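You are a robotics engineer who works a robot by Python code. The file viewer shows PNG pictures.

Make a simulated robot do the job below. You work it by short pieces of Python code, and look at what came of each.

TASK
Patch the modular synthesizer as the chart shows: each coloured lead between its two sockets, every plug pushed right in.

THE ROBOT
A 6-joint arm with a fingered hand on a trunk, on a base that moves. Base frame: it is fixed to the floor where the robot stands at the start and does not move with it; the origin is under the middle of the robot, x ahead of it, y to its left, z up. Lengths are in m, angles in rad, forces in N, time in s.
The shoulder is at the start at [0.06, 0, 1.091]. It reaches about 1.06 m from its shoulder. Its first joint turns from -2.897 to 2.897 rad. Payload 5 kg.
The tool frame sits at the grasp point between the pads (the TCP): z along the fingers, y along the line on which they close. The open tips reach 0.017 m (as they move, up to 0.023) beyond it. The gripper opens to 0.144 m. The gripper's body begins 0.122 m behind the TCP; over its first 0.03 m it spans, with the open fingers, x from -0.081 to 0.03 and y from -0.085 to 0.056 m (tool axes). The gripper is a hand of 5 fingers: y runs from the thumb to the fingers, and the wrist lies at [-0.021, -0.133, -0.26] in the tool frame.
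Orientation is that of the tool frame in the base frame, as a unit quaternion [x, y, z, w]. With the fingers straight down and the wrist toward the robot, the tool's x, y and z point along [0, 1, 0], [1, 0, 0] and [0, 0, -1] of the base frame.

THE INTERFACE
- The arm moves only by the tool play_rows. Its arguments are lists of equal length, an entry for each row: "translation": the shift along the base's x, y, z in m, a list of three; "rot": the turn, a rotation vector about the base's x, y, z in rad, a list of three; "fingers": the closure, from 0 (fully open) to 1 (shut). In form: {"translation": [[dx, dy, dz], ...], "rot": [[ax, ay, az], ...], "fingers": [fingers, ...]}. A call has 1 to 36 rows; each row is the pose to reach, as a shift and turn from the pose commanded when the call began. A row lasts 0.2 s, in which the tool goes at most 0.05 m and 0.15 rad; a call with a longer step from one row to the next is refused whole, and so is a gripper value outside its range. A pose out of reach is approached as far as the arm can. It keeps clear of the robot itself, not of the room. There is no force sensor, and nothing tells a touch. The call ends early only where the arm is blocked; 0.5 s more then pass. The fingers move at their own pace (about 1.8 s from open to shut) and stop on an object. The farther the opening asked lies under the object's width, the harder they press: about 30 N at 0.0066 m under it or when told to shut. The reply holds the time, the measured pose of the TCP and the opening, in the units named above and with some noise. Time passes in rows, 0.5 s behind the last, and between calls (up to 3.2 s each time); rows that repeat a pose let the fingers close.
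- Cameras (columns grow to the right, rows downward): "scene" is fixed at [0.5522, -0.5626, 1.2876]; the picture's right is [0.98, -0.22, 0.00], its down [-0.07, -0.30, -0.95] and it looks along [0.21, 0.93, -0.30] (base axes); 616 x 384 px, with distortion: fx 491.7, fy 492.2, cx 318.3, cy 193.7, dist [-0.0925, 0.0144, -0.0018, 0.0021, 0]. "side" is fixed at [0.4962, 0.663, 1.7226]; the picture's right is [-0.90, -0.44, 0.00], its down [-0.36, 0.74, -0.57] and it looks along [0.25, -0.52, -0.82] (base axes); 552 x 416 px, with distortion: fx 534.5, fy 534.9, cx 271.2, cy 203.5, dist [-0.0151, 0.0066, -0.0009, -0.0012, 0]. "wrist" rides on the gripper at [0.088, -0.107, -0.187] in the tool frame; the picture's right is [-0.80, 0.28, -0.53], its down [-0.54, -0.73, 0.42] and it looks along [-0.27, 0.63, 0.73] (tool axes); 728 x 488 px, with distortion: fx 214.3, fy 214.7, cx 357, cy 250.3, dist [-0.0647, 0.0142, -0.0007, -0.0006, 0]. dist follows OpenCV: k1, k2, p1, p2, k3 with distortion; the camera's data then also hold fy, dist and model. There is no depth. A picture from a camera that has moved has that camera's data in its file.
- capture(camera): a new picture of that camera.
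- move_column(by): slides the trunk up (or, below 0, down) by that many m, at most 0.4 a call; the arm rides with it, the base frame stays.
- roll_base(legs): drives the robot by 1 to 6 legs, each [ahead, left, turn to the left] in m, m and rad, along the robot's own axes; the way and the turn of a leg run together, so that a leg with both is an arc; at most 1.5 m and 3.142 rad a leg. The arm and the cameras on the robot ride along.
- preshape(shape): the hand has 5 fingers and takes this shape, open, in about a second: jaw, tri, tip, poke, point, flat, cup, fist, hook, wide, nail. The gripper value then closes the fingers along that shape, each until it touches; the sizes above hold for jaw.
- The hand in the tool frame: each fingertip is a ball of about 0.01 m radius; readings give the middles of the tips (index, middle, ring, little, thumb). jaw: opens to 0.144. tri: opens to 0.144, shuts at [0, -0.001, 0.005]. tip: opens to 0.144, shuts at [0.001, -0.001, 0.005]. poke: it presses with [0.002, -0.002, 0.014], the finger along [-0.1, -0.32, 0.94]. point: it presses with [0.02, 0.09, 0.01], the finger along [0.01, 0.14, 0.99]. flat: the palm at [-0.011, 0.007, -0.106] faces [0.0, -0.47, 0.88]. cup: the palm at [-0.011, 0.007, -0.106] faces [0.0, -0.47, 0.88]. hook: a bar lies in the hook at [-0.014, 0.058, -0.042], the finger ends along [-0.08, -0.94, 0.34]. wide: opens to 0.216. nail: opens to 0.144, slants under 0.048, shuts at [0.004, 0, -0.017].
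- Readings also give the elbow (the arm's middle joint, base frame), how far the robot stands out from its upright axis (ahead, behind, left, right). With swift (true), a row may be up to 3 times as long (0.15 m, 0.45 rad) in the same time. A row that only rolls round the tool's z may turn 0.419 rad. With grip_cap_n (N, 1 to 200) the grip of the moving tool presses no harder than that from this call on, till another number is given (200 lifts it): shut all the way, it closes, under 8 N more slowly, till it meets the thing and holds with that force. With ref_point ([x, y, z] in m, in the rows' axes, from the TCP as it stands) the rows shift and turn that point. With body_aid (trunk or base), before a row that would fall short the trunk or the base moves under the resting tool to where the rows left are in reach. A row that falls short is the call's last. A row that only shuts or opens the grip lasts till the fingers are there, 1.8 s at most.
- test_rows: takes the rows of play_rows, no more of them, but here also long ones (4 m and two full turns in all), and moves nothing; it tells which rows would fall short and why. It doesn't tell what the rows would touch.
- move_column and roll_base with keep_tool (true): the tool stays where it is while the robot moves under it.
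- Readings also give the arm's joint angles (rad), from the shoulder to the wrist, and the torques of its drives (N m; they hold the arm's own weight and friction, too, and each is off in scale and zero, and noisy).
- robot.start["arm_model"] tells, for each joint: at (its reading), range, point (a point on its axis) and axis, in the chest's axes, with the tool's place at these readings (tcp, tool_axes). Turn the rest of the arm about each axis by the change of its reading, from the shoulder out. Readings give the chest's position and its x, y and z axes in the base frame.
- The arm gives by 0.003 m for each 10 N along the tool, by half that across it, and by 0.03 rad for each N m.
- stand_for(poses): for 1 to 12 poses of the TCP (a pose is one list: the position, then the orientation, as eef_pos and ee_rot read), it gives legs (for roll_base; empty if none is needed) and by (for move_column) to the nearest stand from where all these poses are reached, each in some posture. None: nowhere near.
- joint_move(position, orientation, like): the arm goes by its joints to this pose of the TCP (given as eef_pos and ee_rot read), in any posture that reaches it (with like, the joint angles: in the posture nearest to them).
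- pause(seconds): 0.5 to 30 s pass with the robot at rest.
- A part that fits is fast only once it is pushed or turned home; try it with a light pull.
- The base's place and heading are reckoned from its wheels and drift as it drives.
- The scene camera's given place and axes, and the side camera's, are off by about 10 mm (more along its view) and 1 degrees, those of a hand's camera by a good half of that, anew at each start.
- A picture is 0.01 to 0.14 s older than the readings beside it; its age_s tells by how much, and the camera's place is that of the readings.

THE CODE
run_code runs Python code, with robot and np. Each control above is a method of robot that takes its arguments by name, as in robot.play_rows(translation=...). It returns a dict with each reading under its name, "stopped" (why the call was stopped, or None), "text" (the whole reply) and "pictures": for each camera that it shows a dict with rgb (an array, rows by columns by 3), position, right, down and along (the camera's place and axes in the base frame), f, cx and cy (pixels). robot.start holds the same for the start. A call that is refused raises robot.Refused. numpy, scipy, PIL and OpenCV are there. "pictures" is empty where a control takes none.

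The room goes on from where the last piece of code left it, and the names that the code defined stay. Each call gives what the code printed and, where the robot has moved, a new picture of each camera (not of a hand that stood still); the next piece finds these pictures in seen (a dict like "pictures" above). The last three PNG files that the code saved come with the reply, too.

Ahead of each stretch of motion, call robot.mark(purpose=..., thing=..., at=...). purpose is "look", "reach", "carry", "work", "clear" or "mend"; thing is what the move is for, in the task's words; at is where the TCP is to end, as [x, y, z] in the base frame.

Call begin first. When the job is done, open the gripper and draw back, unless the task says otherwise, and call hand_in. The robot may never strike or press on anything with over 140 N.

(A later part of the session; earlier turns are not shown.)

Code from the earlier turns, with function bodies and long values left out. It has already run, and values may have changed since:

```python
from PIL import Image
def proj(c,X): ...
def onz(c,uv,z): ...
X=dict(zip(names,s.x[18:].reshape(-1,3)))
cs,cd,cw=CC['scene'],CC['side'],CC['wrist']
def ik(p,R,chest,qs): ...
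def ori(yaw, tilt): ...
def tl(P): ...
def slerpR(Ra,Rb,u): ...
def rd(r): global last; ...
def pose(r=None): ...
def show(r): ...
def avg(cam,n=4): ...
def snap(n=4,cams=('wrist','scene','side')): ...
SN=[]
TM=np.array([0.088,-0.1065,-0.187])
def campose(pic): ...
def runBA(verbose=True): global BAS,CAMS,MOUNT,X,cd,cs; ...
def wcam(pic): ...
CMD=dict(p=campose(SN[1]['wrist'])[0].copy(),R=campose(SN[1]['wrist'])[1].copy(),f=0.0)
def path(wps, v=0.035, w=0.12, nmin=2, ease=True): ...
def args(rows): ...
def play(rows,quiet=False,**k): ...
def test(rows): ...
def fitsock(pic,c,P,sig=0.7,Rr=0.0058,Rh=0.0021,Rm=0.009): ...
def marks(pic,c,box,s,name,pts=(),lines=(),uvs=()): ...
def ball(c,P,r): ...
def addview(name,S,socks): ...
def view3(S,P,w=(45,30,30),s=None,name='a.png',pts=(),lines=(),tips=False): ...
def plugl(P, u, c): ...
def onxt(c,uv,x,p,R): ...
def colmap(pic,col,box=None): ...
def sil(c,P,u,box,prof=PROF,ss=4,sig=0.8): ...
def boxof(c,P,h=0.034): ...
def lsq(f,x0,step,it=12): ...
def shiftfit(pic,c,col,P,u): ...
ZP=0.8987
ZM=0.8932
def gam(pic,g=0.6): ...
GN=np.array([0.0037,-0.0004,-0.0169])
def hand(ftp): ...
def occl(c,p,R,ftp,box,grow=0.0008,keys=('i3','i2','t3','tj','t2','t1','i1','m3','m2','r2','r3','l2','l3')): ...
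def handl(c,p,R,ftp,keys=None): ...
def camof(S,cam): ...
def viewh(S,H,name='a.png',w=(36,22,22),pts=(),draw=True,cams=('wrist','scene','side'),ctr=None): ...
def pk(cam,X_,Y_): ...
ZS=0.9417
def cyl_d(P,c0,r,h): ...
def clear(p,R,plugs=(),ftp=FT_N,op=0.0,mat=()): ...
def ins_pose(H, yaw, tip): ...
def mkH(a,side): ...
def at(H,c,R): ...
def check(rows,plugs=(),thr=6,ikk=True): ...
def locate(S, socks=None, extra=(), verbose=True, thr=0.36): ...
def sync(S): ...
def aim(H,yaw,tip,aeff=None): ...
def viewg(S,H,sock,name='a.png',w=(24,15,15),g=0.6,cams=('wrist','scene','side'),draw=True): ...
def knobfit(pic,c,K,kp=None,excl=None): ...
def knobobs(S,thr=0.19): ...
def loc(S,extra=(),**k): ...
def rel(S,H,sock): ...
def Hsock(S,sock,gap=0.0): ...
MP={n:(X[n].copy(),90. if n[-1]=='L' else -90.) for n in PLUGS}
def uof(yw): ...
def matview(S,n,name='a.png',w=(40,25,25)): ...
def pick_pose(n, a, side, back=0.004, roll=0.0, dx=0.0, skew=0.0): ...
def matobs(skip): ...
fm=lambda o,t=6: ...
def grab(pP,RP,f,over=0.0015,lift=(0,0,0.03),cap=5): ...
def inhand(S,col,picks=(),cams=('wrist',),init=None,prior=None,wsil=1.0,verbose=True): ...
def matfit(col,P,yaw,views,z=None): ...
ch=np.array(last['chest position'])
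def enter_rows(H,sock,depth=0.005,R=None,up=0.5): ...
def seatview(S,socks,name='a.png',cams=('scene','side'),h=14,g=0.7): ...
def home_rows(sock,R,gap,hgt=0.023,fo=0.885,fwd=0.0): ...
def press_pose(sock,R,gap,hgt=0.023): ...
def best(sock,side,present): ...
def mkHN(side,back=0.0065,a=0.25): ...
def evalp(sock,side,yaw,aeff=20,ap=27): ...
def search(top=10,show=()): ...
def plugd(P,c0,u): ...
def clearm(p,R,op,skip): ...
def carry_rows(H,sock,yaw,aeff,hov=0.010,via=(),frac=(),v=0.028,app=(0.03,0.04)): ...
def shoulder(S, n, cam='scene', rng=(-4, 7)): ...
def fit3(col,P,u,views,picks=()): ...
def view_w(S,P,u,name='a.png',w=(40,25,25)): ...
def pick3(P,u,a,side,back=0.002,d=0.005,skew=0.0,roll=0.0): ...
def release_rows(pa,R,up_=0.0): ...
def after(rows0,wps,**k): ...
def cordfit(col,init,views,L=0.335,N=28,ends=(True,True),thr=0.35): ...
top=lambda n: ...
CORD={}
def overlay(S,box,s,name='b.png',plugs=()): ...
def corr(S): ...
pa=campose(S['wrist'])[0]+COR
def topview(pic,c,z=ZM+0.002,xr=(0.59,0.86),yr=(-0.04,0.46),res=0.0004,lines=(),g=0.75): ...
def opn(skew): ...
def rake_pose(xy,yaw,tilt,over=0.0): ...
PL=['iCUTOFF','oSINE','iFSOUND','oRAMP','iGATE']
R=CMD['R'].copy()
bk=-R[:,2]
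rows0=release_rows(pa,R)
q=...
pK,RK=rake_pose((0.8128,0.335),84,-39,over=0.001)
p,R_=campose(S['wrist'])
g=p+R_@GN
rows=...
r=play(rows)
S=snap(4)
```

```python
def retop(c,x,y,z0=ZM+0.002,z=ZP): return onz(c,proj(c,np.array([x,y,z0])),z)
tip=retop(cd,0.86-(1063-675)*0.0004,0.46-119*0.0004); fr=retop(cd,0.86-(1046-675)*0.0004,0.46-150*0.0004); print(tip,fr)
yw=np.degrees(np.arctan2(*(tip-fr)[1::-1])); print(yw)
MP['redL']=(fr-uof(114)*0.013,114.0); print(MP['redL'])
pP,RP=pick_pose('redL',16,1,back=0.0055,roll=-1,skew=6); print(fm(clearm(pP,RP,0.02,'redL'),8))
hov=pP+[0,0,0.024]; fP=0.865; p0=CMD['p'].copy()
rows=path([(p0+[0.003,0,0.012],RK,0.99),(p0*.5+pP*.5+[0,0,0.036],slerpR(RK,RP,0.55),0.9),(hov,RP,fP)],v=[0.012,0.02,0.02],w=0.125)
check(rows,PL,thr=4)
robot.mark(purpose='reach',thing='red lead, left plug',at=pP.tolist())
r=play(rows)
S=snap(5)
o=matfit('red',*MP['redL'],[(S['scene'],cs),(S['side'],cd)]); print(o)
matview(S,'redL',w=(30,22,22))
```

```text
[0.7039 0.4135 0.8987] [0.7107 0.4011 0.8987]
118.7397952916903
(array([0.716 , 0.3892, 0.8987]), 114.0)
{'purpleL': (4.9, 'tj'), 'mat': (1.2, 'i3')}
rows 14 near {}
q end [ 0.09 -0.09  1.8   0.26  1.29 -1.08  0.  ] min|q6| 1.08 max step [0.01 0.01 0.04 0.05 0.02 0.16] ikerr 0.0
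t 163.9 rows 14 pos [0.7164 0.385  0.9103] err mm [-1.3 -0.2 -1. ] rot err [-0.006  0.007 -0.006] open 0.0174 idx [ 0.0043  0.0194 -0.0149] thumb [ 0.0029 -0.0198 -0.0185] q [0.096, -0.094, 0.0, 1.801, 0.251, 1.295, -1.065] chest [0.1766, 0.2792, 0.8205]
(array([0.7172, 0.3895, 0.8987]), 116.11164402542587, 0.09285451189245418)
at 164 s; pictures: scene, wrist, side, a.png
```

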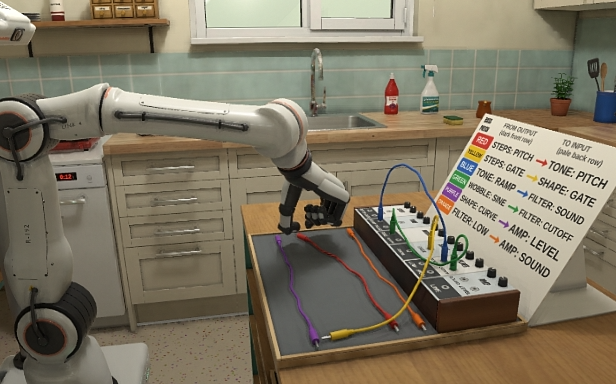

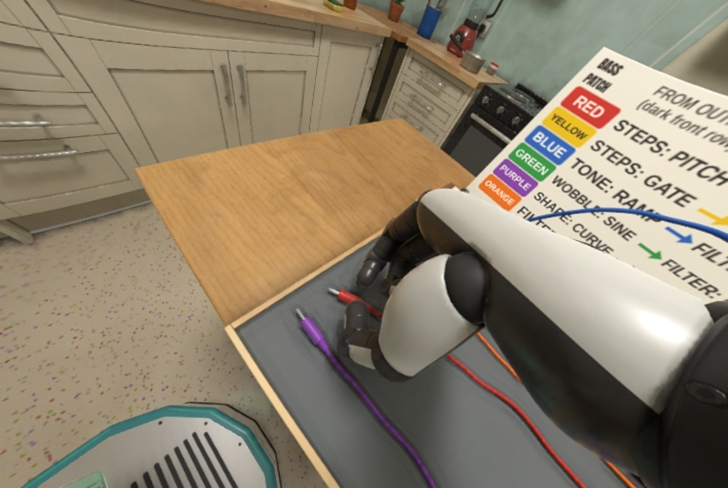

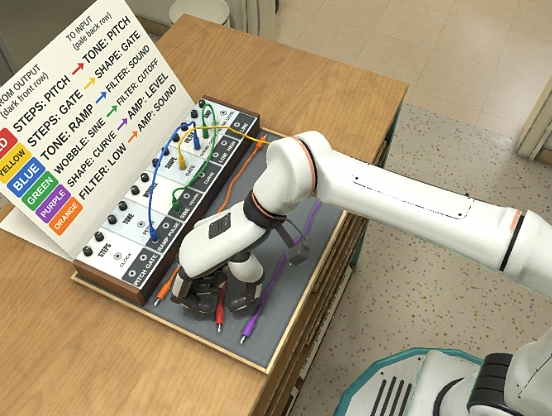

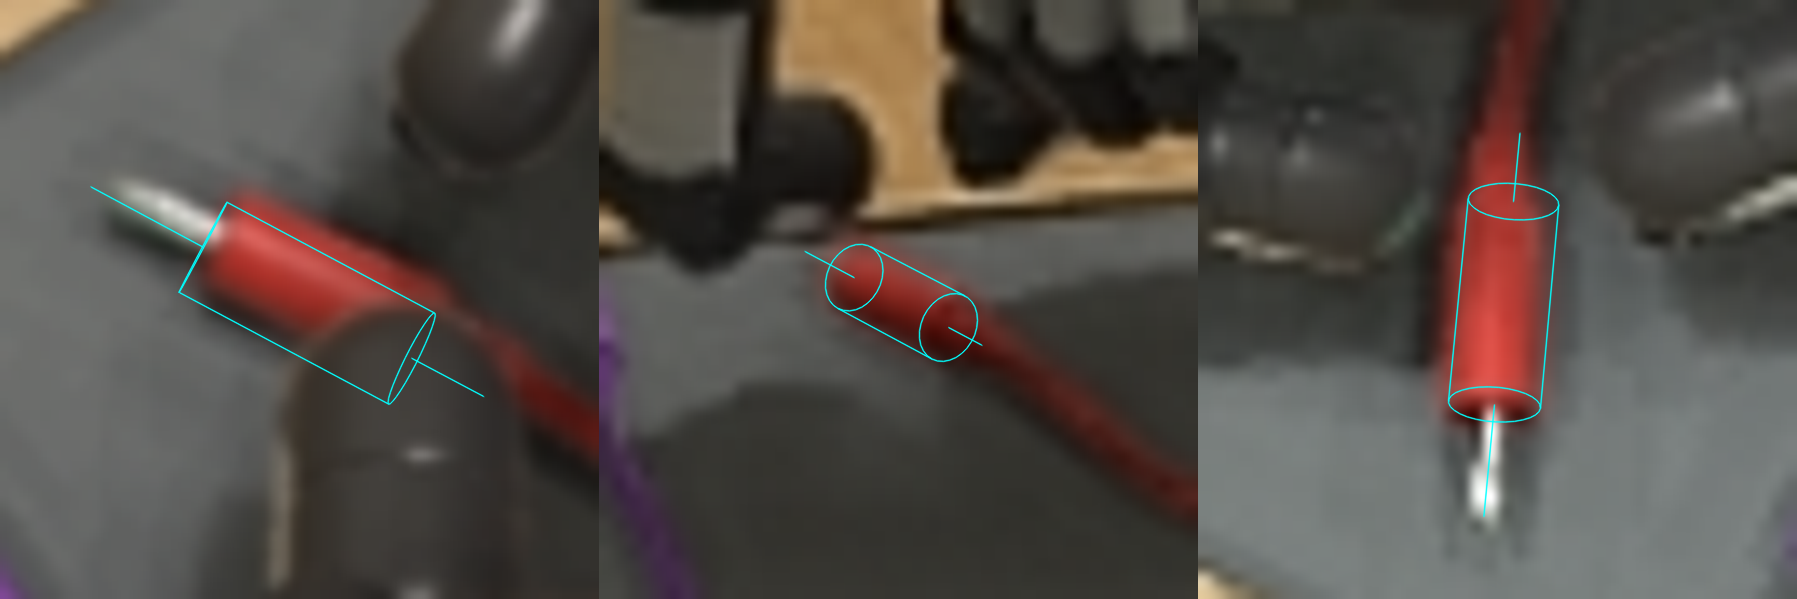

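```python
MP['redL']=(np.array([0.7182,0.3894,ZP]),116.0)
pP,RP=pick_pose('redL',16,1,back=0.0055,roll=-1,skew=4)
L=grab(pP,RP,fP,over=0.0012)
r=play([(CMD['p'],CMD['R'],1.0)]*2,grip_cap_n=15)
robot.mark(purpose='carry',thing='red lead, first plug to TONE: PITCH',at=(X['iPITCH']+[0,0,0.04]).tolist())
p=CMD['p'].copy(); L=[(p+np.array([0.012*k*k,-0.006*k*k,0.032*k]),RP,1.0) for k in (0.15,0.4,0.7,1.0)]
r=play(L)
S=snap(5)
H=inhand(S,'red',cams=('wrist','side','scene'),init=mkHN(1,0.006),prior=np.array([.003,.001,.0012,.15,.1]))
viewg(S,H,'iPITCH',w=(24,15,18))
Sx=SN[-3]; vw=[(Sx['scene'],cs),(Sx['side'],cd)]
CORD['blue']=cordfit('blue',CORD['blue'][::3],vw,L=0.32); print(np.round((CORD['blue'][::2]-[0,0,ZS])*1e3).astype(int).tolist())
MP.pop('redL')
for yaw in (-35,-30,-25,-20,20,25,30,35,40,45,50):
    p_,R_=aim(H,yaw,X['iPITCH']-[0,0,0.018],22); q,e=ik(p_,R_,ch,[-0.1,0.2,0,1.7,-1.9,0.8,0.1])
    print(yaw,q.round(2),round(e,4),fm(clear(p_,R_,PL,op=0.002),10))
```

```text
t 165.4 rows 6 pos [0.7198 0.383  0.8876] err mm [-0.3 -2.5  1.5] rot err [-0.005  0.006 -0.003] open 0.0174 idx [ 0.0043  0.0194 -0.0149] thumb [ 0.0029 -0.0198 -0.0185] q [0.096, -0.08, 0.0, 1.847, 0.291, 1.237, -1.087] chest [0.1766, 0.2792, 0.8205]
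 torques [0.56, -18.99, -0.63, -17.61, 1.99, -0.2, 0.01]
t 166.9 rows 1 pos [0.7206 0.3831 0.8885] err mm [ 0.5 -2.4  2.4] rot err [-0.004  0.005 -0.001] open 0.0037 idx [ 0.0056  0.0109 -0.0158] thumb [ 0.0028 -0.0138 -0.0186] q [0.096, -0.082, 0.0, 1.845, 0.29, 1.237, -1.087] chest [0.1765, 0.2792, 0.8206]
t 167.8 rows 2 pos [0.7207 0.383  0.8886] err mm [ 0.6 -2.5  2.5] rot err [-0.004  0.005 -0.001] open 0.003 idx [ 0.0056  0.0109 -0.0158] thumb [ 0.0028 -0.0138 -0.0186] q [0.096, -0.082, 0.0, 1.845, 0.29, 1.237, -1.087] chest [0.1765, 0.2792, 0.8206]
t 169.1 rows 4 pos [0.7322 0.3785 0.9192] err mm [ 0.1 -1.   1.1] rot err [ 0.004  0.012 -0.004] open 0.0022 idx [ 0.0057  0.0101 -0.0152] thumb [ 0.0028 -0.0138 -0.0186] q [0.108, -0.047, 0.0, 1.737, 0.246, 1.33, -1.079] chest [0.1766, 0.2791, 0.8205]
centre [ 9.7 -2.6 -8.2] a 16.6 b 1.2 tip [35.6 -2.  -0.5] pick res []
blue len 0.333
[[911, 123, 35], [908, 124, 59], [902, 132, 82], [894, 146, 100], [888, 163, 116], [887, 183, 130], [885, 206, 138], [883, 230, 140], [880, 254, 137], [877, 277, 129], [875, 297, 114], [873, 312, 94], [872, 324, 72], [871, 331, 48]]
-35 [-0.41  1.13  0.    0.21 -2.29  2.47 -0.87] 0.0214 {'case': (6.6, 'i2'), 'knob': (-5.6, 'i2'), 'oRAMP': (5.2, 't3')}
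-30 [-0.41  1.12  0.    0.21 -2.21  2.39 -0.84] 0.0068 {'case': (6.6, 'i2'), 'knob': (-5.4, 'i2'), 'oRAMP': (1.8, 'tj')}
-25 [-0.42  0.94  0.    0.54 -2.05  2.21 -0.6 ] 0.0 {'case': (6.6, 'i2'), 'knob': (-3.7, 'i2'), 'oRAMP': (-2.0, 'tj')}
-20 [-0.43  0.8   0.    0.77 -1.94  2.05 -0.43] 0.0 {'case': (6.6, 'i2'), 'knob': (-2.6, 'i2'), 'oRAMP': (-5.7, 'tj')}
20 [-0.4   0.22  0.    1.65 -1.68  1.05  0.07] 0.0 {'case': (6.6, 'i2'), 'knob': (-1.4, 'i2'), 'oRAMP': (-0.6, 't2')}
25 [-0.37  0.17  0.    1.71 -1.67  0.92  0.1 ] 0.0 {'case': (6.6, 'i2'), 'knob': (-0.3, 'i1'), 'oRAMP': (2.4, 't2')}
30 [-0.35  0.12  0.    1.77 -1.66  0.79  0.13] 0.0 {'case': (6.6, 'i2'), 'knob': (3.0, 'i2'), 'oRAMP': (5.7, 't2')}
35 [-0.31  0.07  0.    1.82 -1.66  0.66  0.16] 0.0 {'case': (6.6, 'i2'), 'knob': (6.6, 'i2'), 'oRAMP': (9.3, 't2')}
40 [-0.28  0.04  0.    1.87 -1.66  0.52  0.2 ] 0.0 {'case': (6.6, 'i2')}
45 [-0.24  0.    0.    1.9  -1.67  0.38  0.24] 0.0 {'case': (6.6, 'i2')}
50 [-0.19 -0.02  0.    1.93 -1.7   0.23  0.3 ] 0.0 {'case': (6.6, 'i2'), 'oSINE': (9.8, 'tj'), 'oRAMP': (8.6, 'm3')}
at 169 s; pictures: scene, wrist, side, a.png
```

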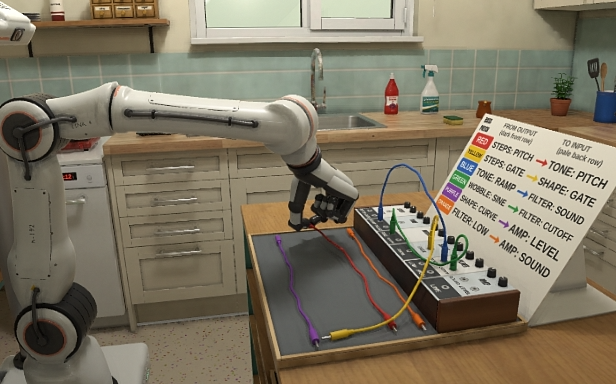

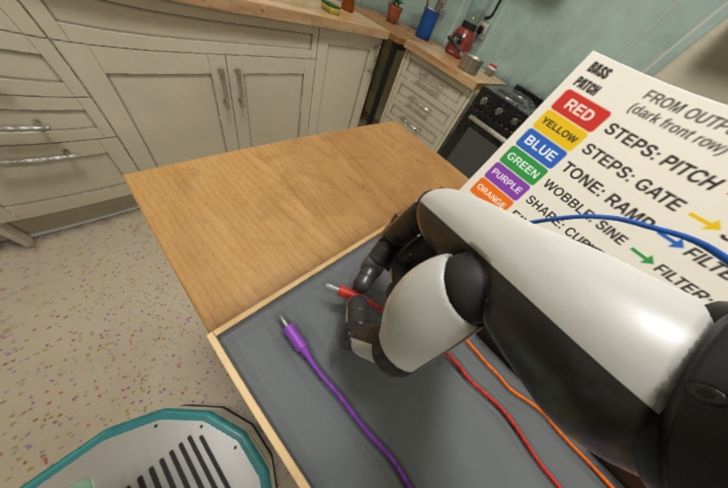

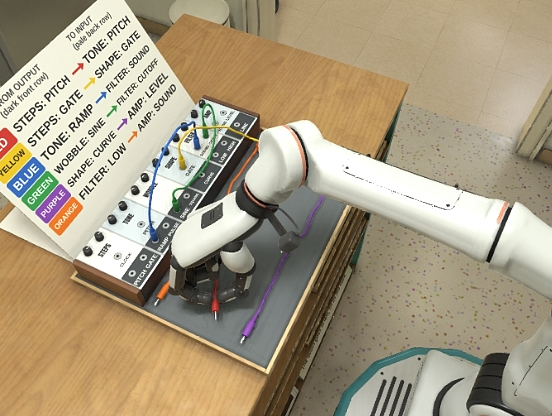

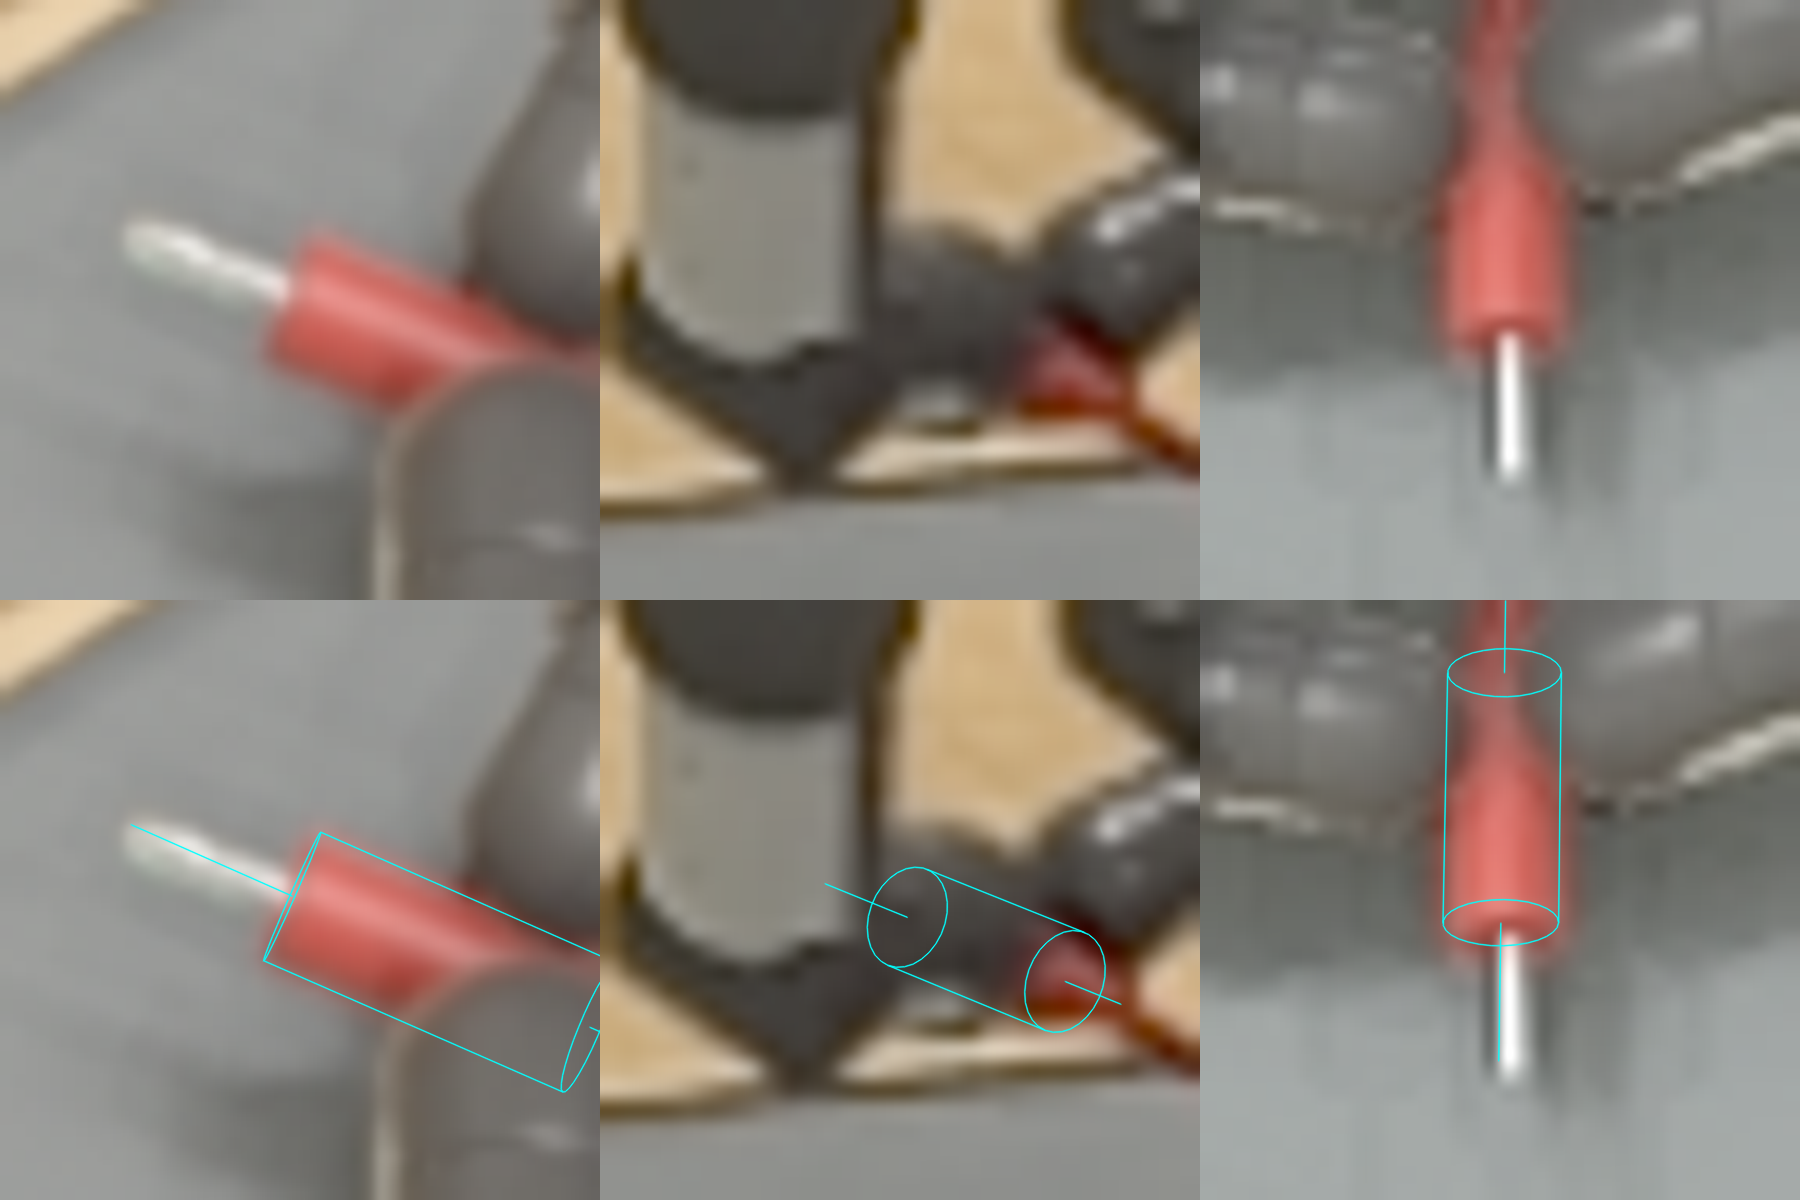

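```python
pF,RF=aim(H,38,X['iPITCH']+[0,0,0.009],20.5); R0=CMD['R']
rows=path([(pF+[-0.11,0.058,0.0],slerpR(R0,RF,0.6),1.0),(pF+[-0.05,0.056,0.02],RF,1.0),(pF+[-0.01,0.042,0.019],RF,1.0),(pF+[-0.001,0.008,0.016],RF,1.0),(pF,RF,1.0)],v=[0.026,0.024,0.018,0.014,0.01],w=0.12)
check(rows,PL,thr=10); test(rows)
for p_,R_,f_ in rows[5:]: print(((p_+R_@(H[0]+H[1]*.027)-[0,0,ZS])*1e3).round(0),fm(clear(p_,R_,PL),14))
r=play(rows); print(r['joint torques'])
S=snap(6); locate(S,extra=knobobs(S,0.3))
rel(S,H,'iPITCH')
viewg(S,H,'iPITCH',w=(24,17,15))
```

```text
rows 22 near {}
q end [-0.3   0.03  1.82 -1.61  0.59  0.1   0.  ] min|q6| 0.59 max step [0.05 0.04 0.04 0.21 0.06 0.12] ikerr 0.0
every row is in reach
fingertips at the last pose, as now bent (base frame): [[0.918, 0.325, 0.985], [0.873, 0.363, 1.025], [0.87, 0.362, 1.05], [0.869, 0.361, 1.069], [0.898, 0.312, 0.988]]
[761. 396.  14.] {}
[771. 393.  18.] {}
[783. 391.  20.] {}
[794. 388.  22.] {}
[806. 385.  24.] {}
[818. 382.  27.] {}
[831. 379.  29.] {}
[845. 376.  30.] {}
[859. 372.  29.] {}
[877. 369.  29.] {}
[895. 362.  28.] {}
[903. 353.  28.] {}
[907. 338.  27.] {}
[909. 325.  25.] {}
[910. 319.  20.] {}
[910. 316.  12.] {}
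[910. 316.   9.] {}
t 173.9 rows 22 pos [0.9197 0.306  0.9841] err mm [-0.7 -1.4  0.3] rot err [ 0.006  0.004 -0.008] open 0.0026 idx [ 0.0047  0.0104 -0.0151] thumb [ 0.0028 -0.0138 -0.0186] q [-0.293, 0.031, 0.0, 1.812, -1.59, 0.599, 0.079] chest [0.1767, 0.2794, 0.8206]
[0.62, -21.79, -0.58, -18.9, -1.3, -0.35, 0.33]
locate [-0.5 -0.2 -0.4  4.3 -7.2 -0.5] {'oGATE': [-0.5, 0.4], 'iGATE': [0.3, -0.6], 'iASOUND': [-1.0, 1.8], 'k1': [0.3, -0.1], 'k2': [0.4, 0.0], 'k4': [-0.2, -0.2], 'k5': [0.3, -0.3]}
tip-socket [-0.47 -0.02  8.49] lean deg [-2.3  3.8] hand-cmd [-0.6 -0.5 -0.6]
at 174 s; pictures: scene, wrist, side, a.png
```

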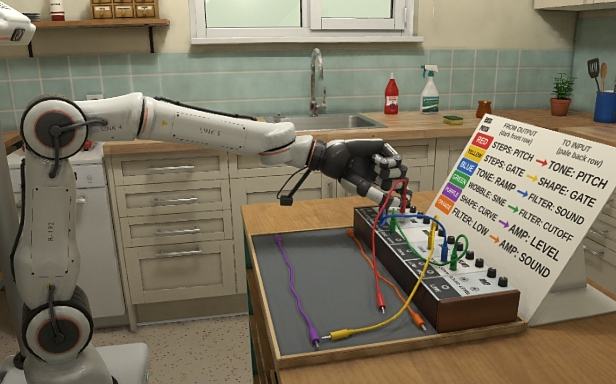

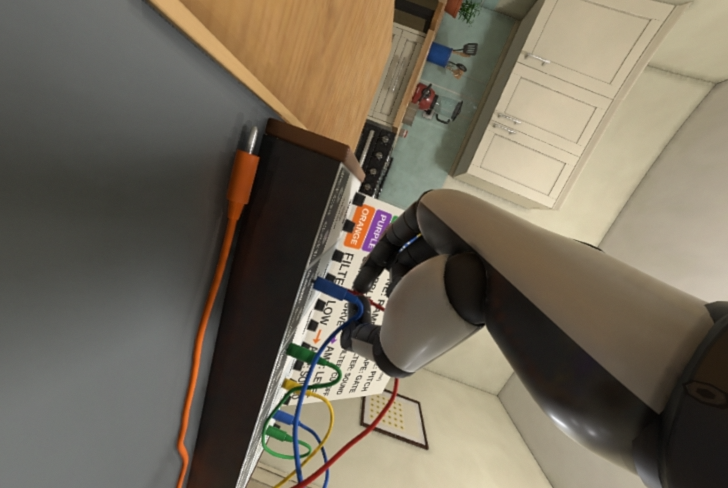

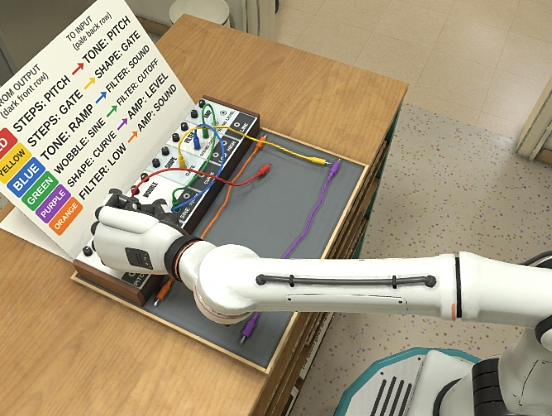

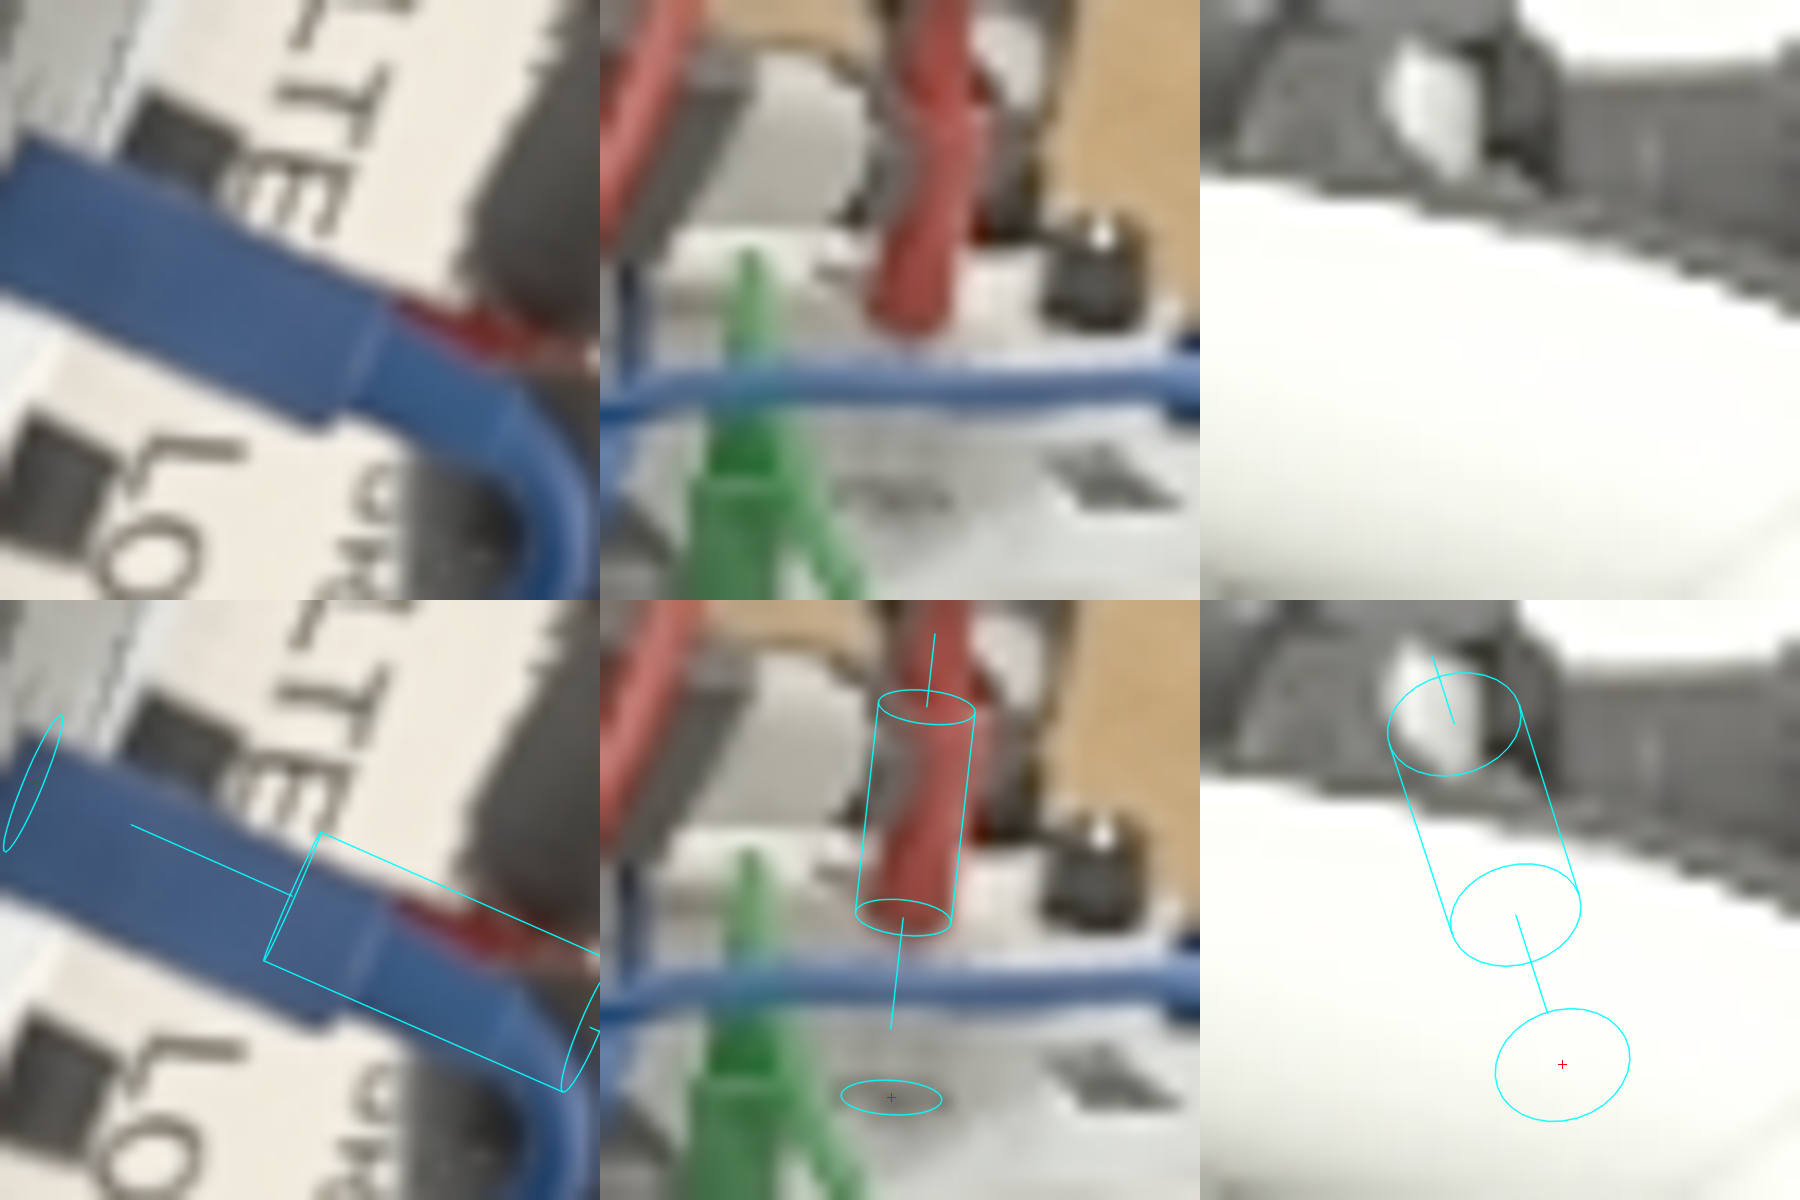

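```python
S=snap(12)
b=(335,275,385,320)
Sa=[s_ for s_ in SN if abs(s_['r']['clock']-169.1)<0.3][0]
ims=[]
for s_ in (Sa,S):
    im=np.array(Image.fromarray(gam(s_['wrist'],0.55)).crop(b).resize((900,810),Image.BICUBIC)); im[::90,::4]=(0,255,0); im[::4,::90]=(0,255,0); ims.append(im)
Image.fromarray(np.concatenate(ims,1)).save('a.png')
locate(S,socks=['oGATE','oPITCH','iCLOCK','oPULSE'],extra=knobobs(S,0.3)); rel(S,H,'iPITCH'); print(S['ft'][[0,4]])
overlay(S,(270,160,400,440),4.5,plugs=PL)
```

```text
locate [-0.3 -0.2 -0.4  1.8 -7.   3.7] {'oGATE': [-0.2, 0.0], 'k1': [0.4, -0.0], 'k2': [0.4, 0.1], 'k4': [-0.4, -0.1], 'k5': [0.0, -0.1]}
tip-socket [-0.32 -0.15  8.48] lean deg [-2.3  3.6] hand-cmd [-0.4 -0.5 -0.6]
[[ 0.0047  0.0104 -0.0151]
 [ 0.0028 -0.0138 -0.0186]]
at 174 s; pictures: a.png, b.png
```

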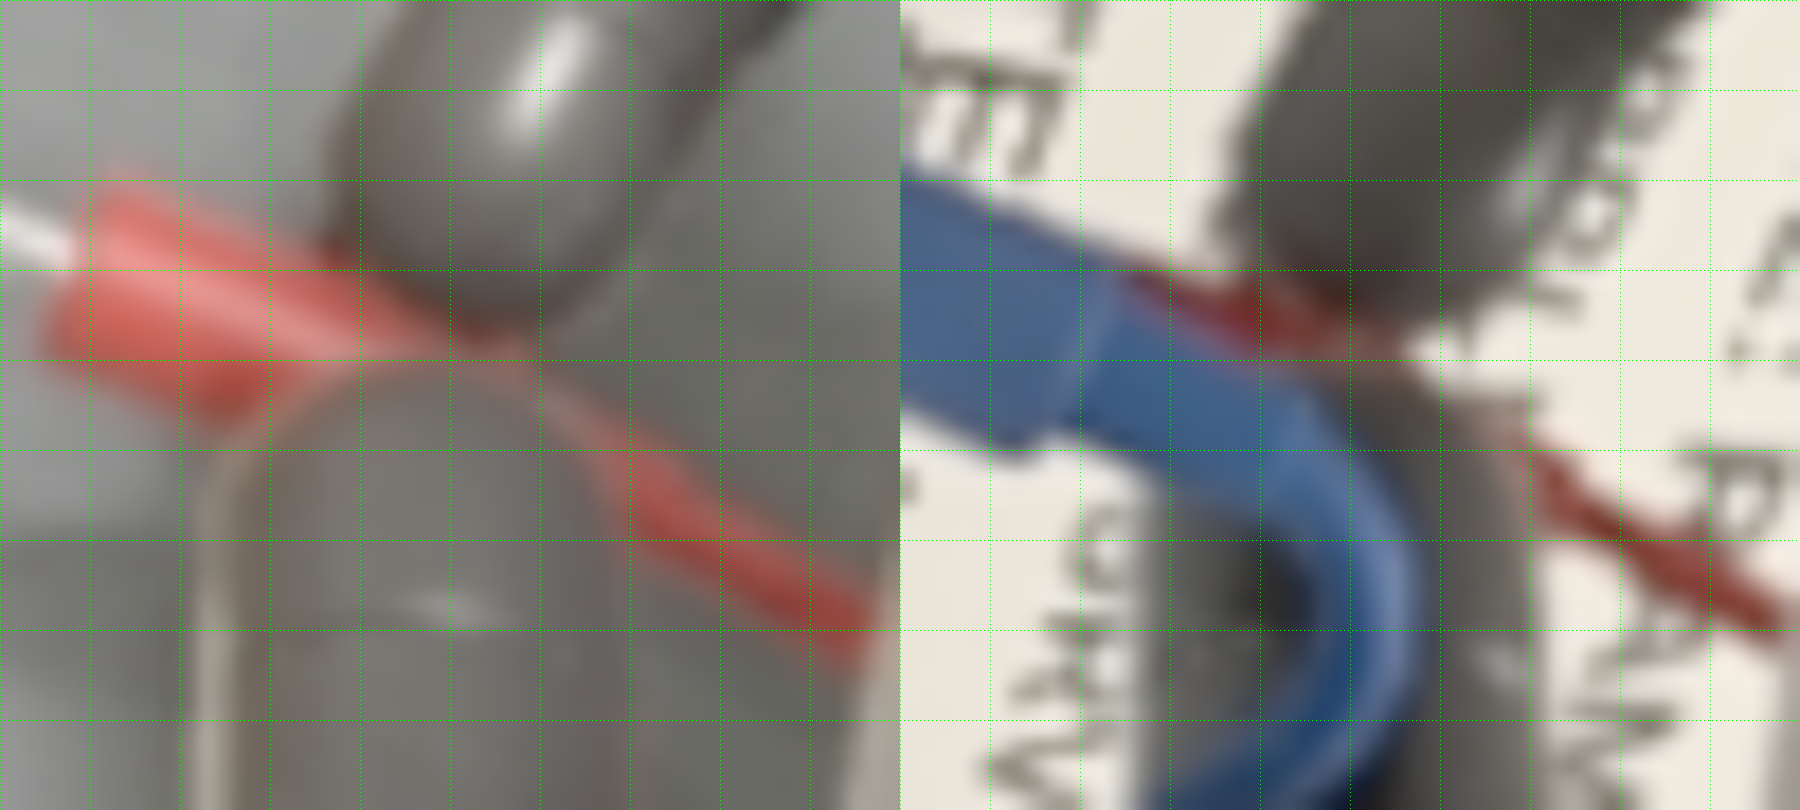

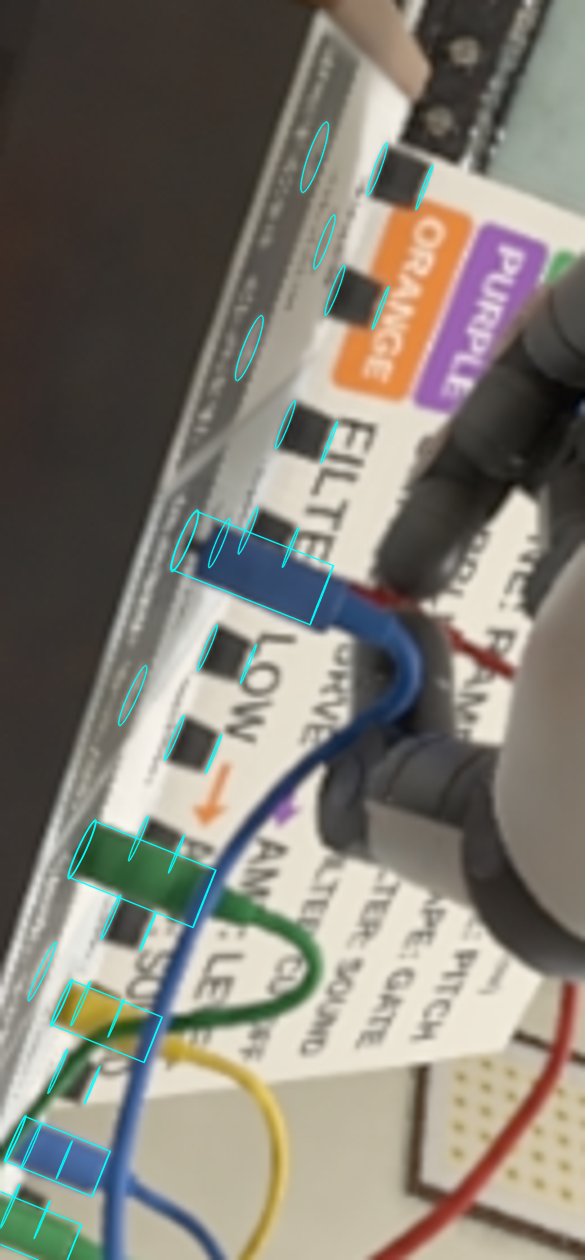

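```python
a_=np.radians(17); b_=np.radians(-4.5)
H=(np.array([0.0097,-0.0038,-0.0078]),np.array([np.cos(a_)*np.cos(b_),np.sin(b_),np.sin(a_)*np.cos(b_)]))
rel(S,H,'iPITCH'); sync(S)
pF,RF=aim(H,30,X['iPITCH']+[0,0,0.007],21)
p_,R_=aim(H,30,X['iPITCH']-[0,0,0.018],21); print(fm(clear(p_,R_,PL,op=0.002),10),(pF+RF@TM), S['wrist']['position'])
rows=path([(pF,RF,1.0)],v=0.006,w=0.07); print(len(rows))
r=play(rows); print(r['joint torques'])
S=snap(8); locate(S,socks=['oGATE','oPITCH','iCLOCK','oPULSE'],extra=knobobs(S,0.3))
rel(S,H,'iPITCH')
viewg(S,H,'iPITCH',w=(24,17,15),cams=('wrist','scene'))
```

```text
tip-socket [-3.05 -2.95  8.47] lean deg [-6.5 -0.2] hand-cmd [-0.4 -0.5 -0.6]
{'case': (6.9, 'tj'), 'knob': (6.5, 'i2'), 'oRAMP': (5.8, 't2')} [0.7255 0.4326 0.9588] [0.7094 0.4044 0.9691]
5
t 175.4 rows 5 pos [0.9189 0.3059 0.9821] err mm [-0.6 -0.7 -0.1] rot err [-0.     0.003 -0.002] open 0.0013 idx [ 0.0047  0.0104 -0.0151] thumb [ 0.0034 -0.0139 -0.0174] q [-0.34, 0.077, 0.0, 1.792, -1.756, 0.78, 0.262] chest [0.1767, 0.2794, 0.8205]
[-0.14, -22.63, -0.94, -18.23, -1.91, -0.06, 0.38]
locate [ 0.   1.5  0.2  2.1 -0.2  1.2] {'k0': [-0.4, -0.5], 'k1': [0.7, 0.1], 'k2': [0.3, 0.2], 'k3': [-0.0, 0.2], 'k5': [-0.2, -0.3]}
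tip-socket [-0.35 -0.2   7.34] lean deg [-2.2  3.6] hand-cmd [-0.2 -0.2  0.3]
at 175 s; pictures: scene, wrist, side, a.png
```

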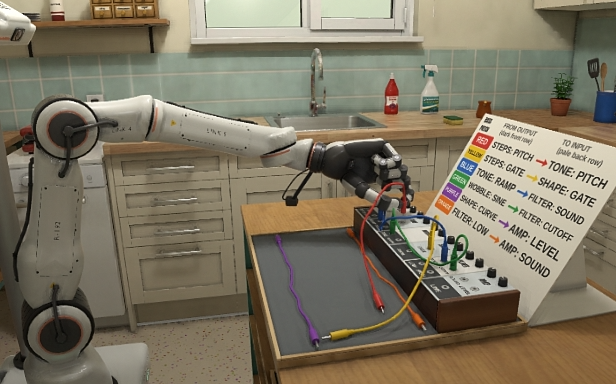

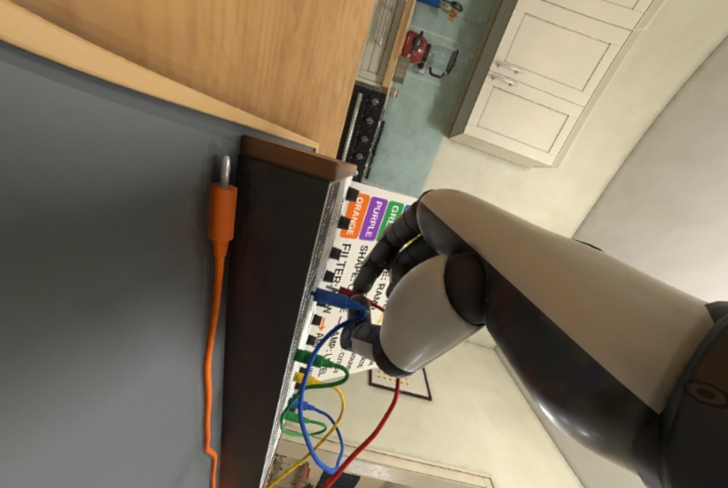

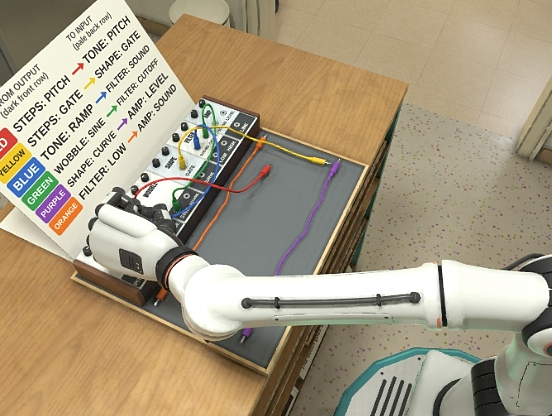

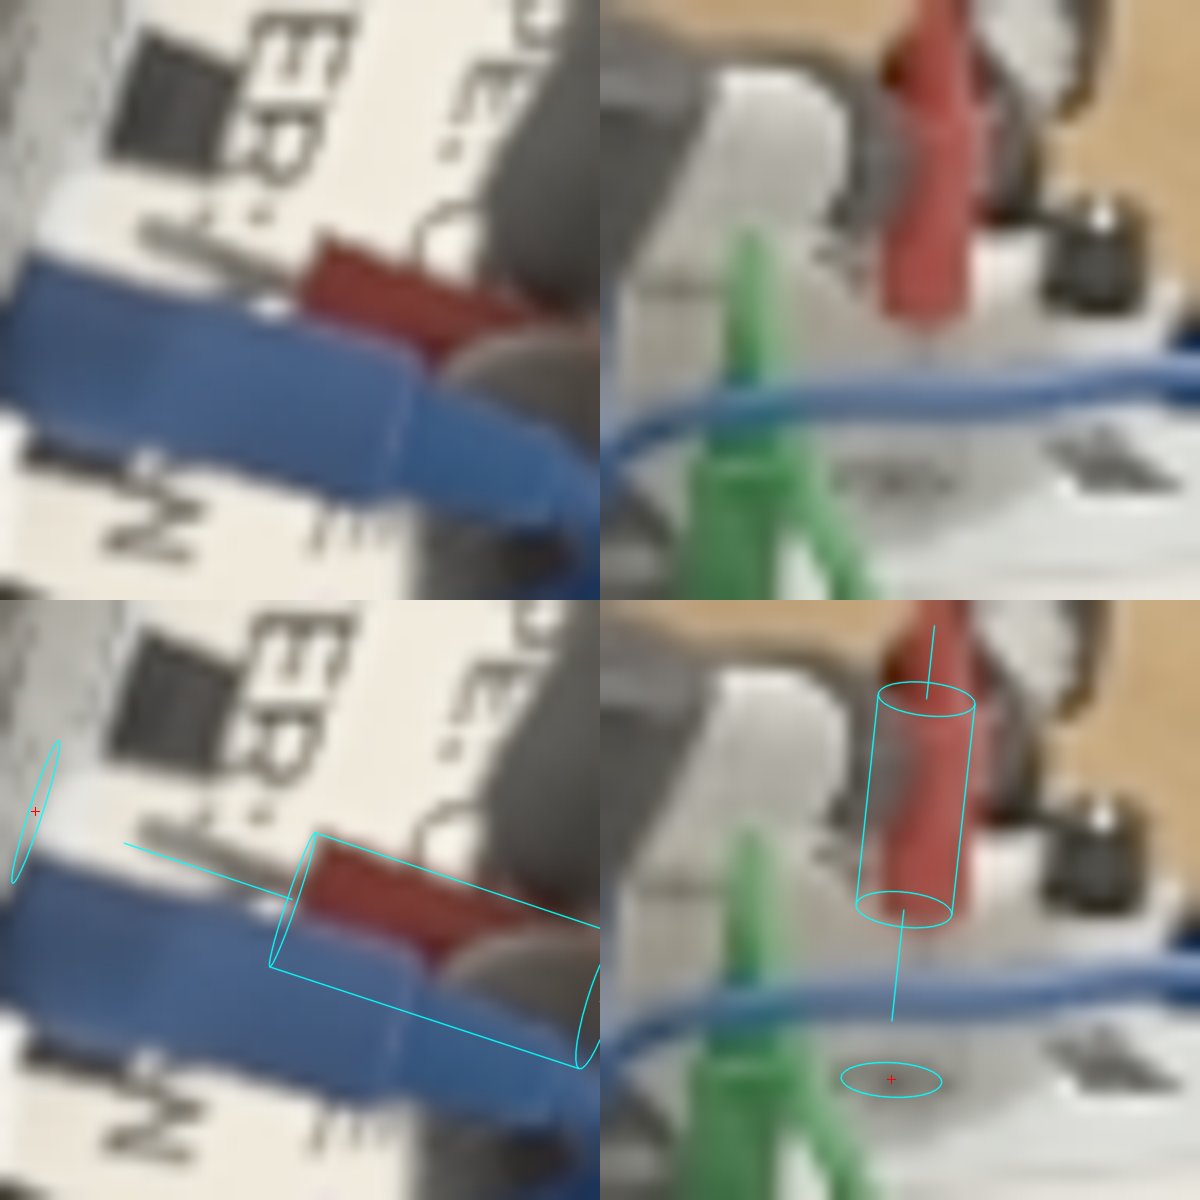

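```python
picks=[('wrist',.027,pk('wrist',136,226),0.25),('wrist',.013,pk('wrist',302,288),0.25),('scene',.013,pk('scene',925,308),0.3),('scene',.019,pk('scene',922,358),0.5),('scene',-.013,pk('scene',936,112),0.7)]
H=inhand(S,'red',cams=(),init=H,picks=picks,prior=np.array([.003,.001,.0015,.15,.1])); rel(S,H,'iPITCH')
viewg(S,H,'iPITCH',w=(24,17,15),cams=('wrist','scene'),name='b.png')
```

```text
centre [ 9.  -2.8 -6.8] a 18.5 b -0.8 tip [34.6 -3.2  1.8] pick res [[0.0, -0.0], [-0.2, 0.1], [-0.1, -0.2], [-0.0, -0.3], [-0.2, -0.9]]
tip-socket [ 2.94 -0.47  7.73] lean deg [1.8 4.1] hand-cmd [-0.2 -0.2  0.3]
at 175 s; pictures: b.png
```

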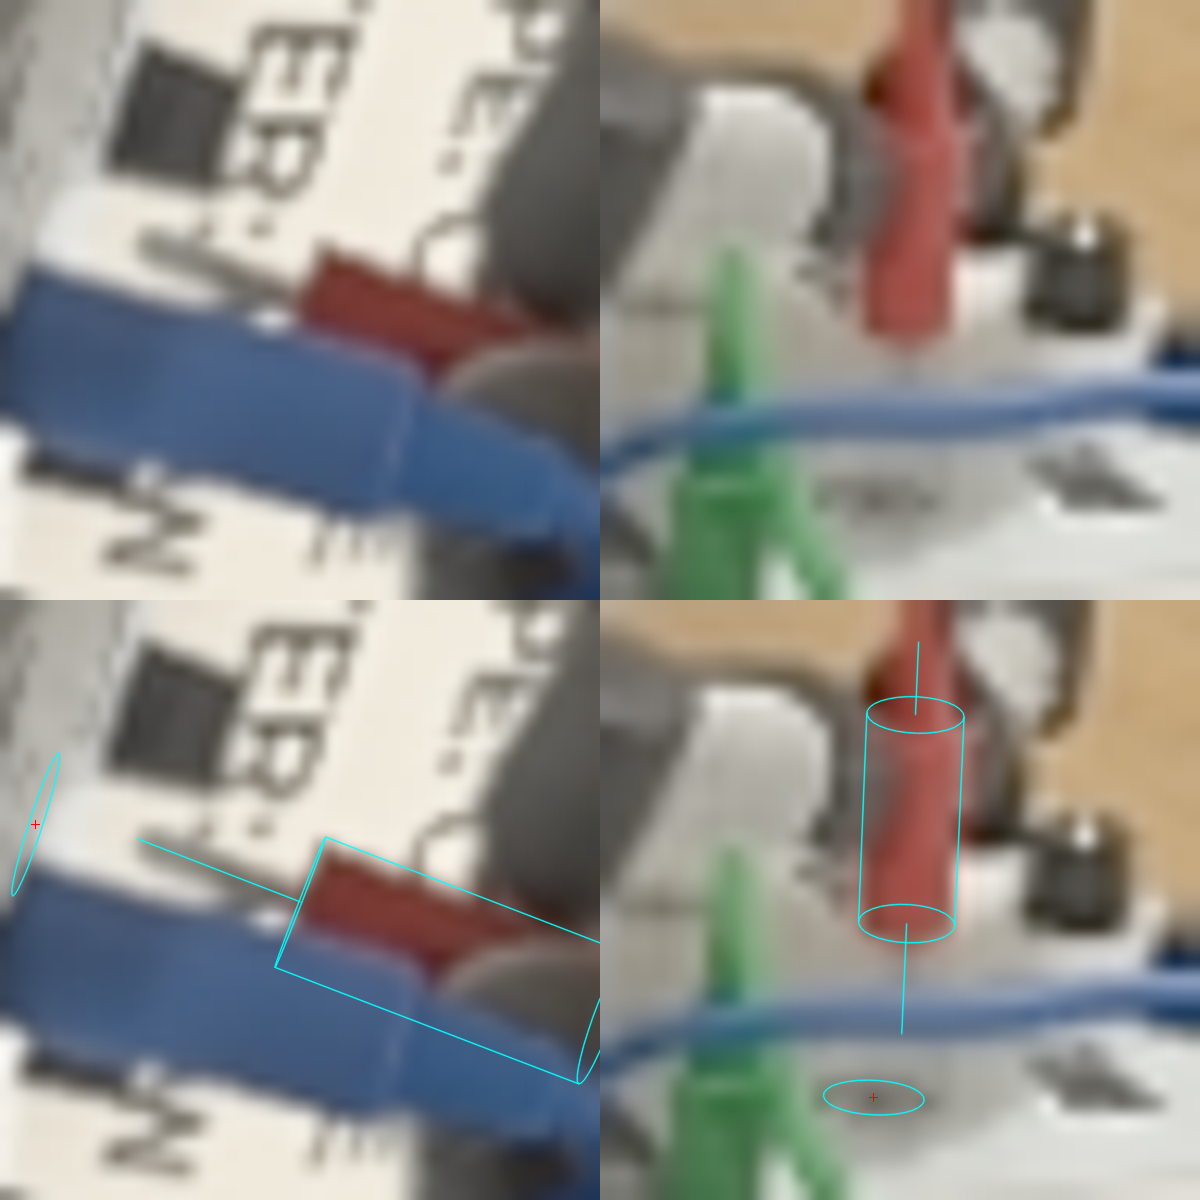

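```python
COR=corr(S); sync(S); Rold=CMD['R'].copy()
R=slerpR(Rold,aim(H,30.5,X['iPITCH'],21)[1],0.7)
p_=X['iPITCH']-[0,0,0.018]-R@(H[0]+H[1]*.027); print(fm(clear(p_,R,PL,op=0.002),10),np.degrees(R@H[1]))
rows,upr=enter_rows(H,'iPITCH',depth=0.005,R=R)
rows=[(rows[0][0]+[0,0,0.002],R,1)]+rows+[(upr-[0,0,0.0075],R,1)]
robot.mark(purpose='work',thing='red plug into TONE: PITCH',at=(upr-[0,0,0.014]).tolist())
r=play(rows); print(r['joint torques'])
S=snap(6); print('hand-cmd',((campose(S['wrist'])[0]+COR-CMD['p'])*1e3).round(1)); locate(S,socks=['oGATE'],extra=knobobs(S,0.3)); rel(S,H,'iPITCH')
viewg(S,Hsock(S,'iPITCH',0.008),'iPITCH',w=(30,17,15),cams=('wrist','scene'))
```

```text
{'case': (7.8, 't3'), 'knob': (6.1, 'i2'), 'oRAMP': (6.5, 't2')} [ -0.3354   2.7036 -57.231 ]
t 177.3 rows 7 pos [0.9156 0.308  0.9683] err mm [-1.8 -0.9  1.1] rot err [ 0.    -0.002 -0.005] open 0.001 idx [ 0.0053  0.01   -0.0149] thumb [ 0.0025 -0.0139 -0.0178] q [-0.349, 0.091, 0.0, 1.799, -1.744, 0.792, 0.23] chest [0.1766, 0.2794, 0.8206]
[-0.67, -20.91, -0.65, -16.34, -1.31, -0.1, 0.56]
hand-cmd [0.  0.5 0.9]
locate [-0.2  1.4  0.3  0.6 -0.2  0.4] {'k0': [-0.2, -0.6], 'k1': [0.6, 0.2], 'k2': [0.1, 0.1], 'k3': [-0.2, -0.1]}
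tip-socket [-0.19  1.7  -6.47] lean deg [-0.1  2.8] hand-cmd [-0.2  0.4  1. ]
at 179 s; pictures: scene, wrist, side, a.png
```

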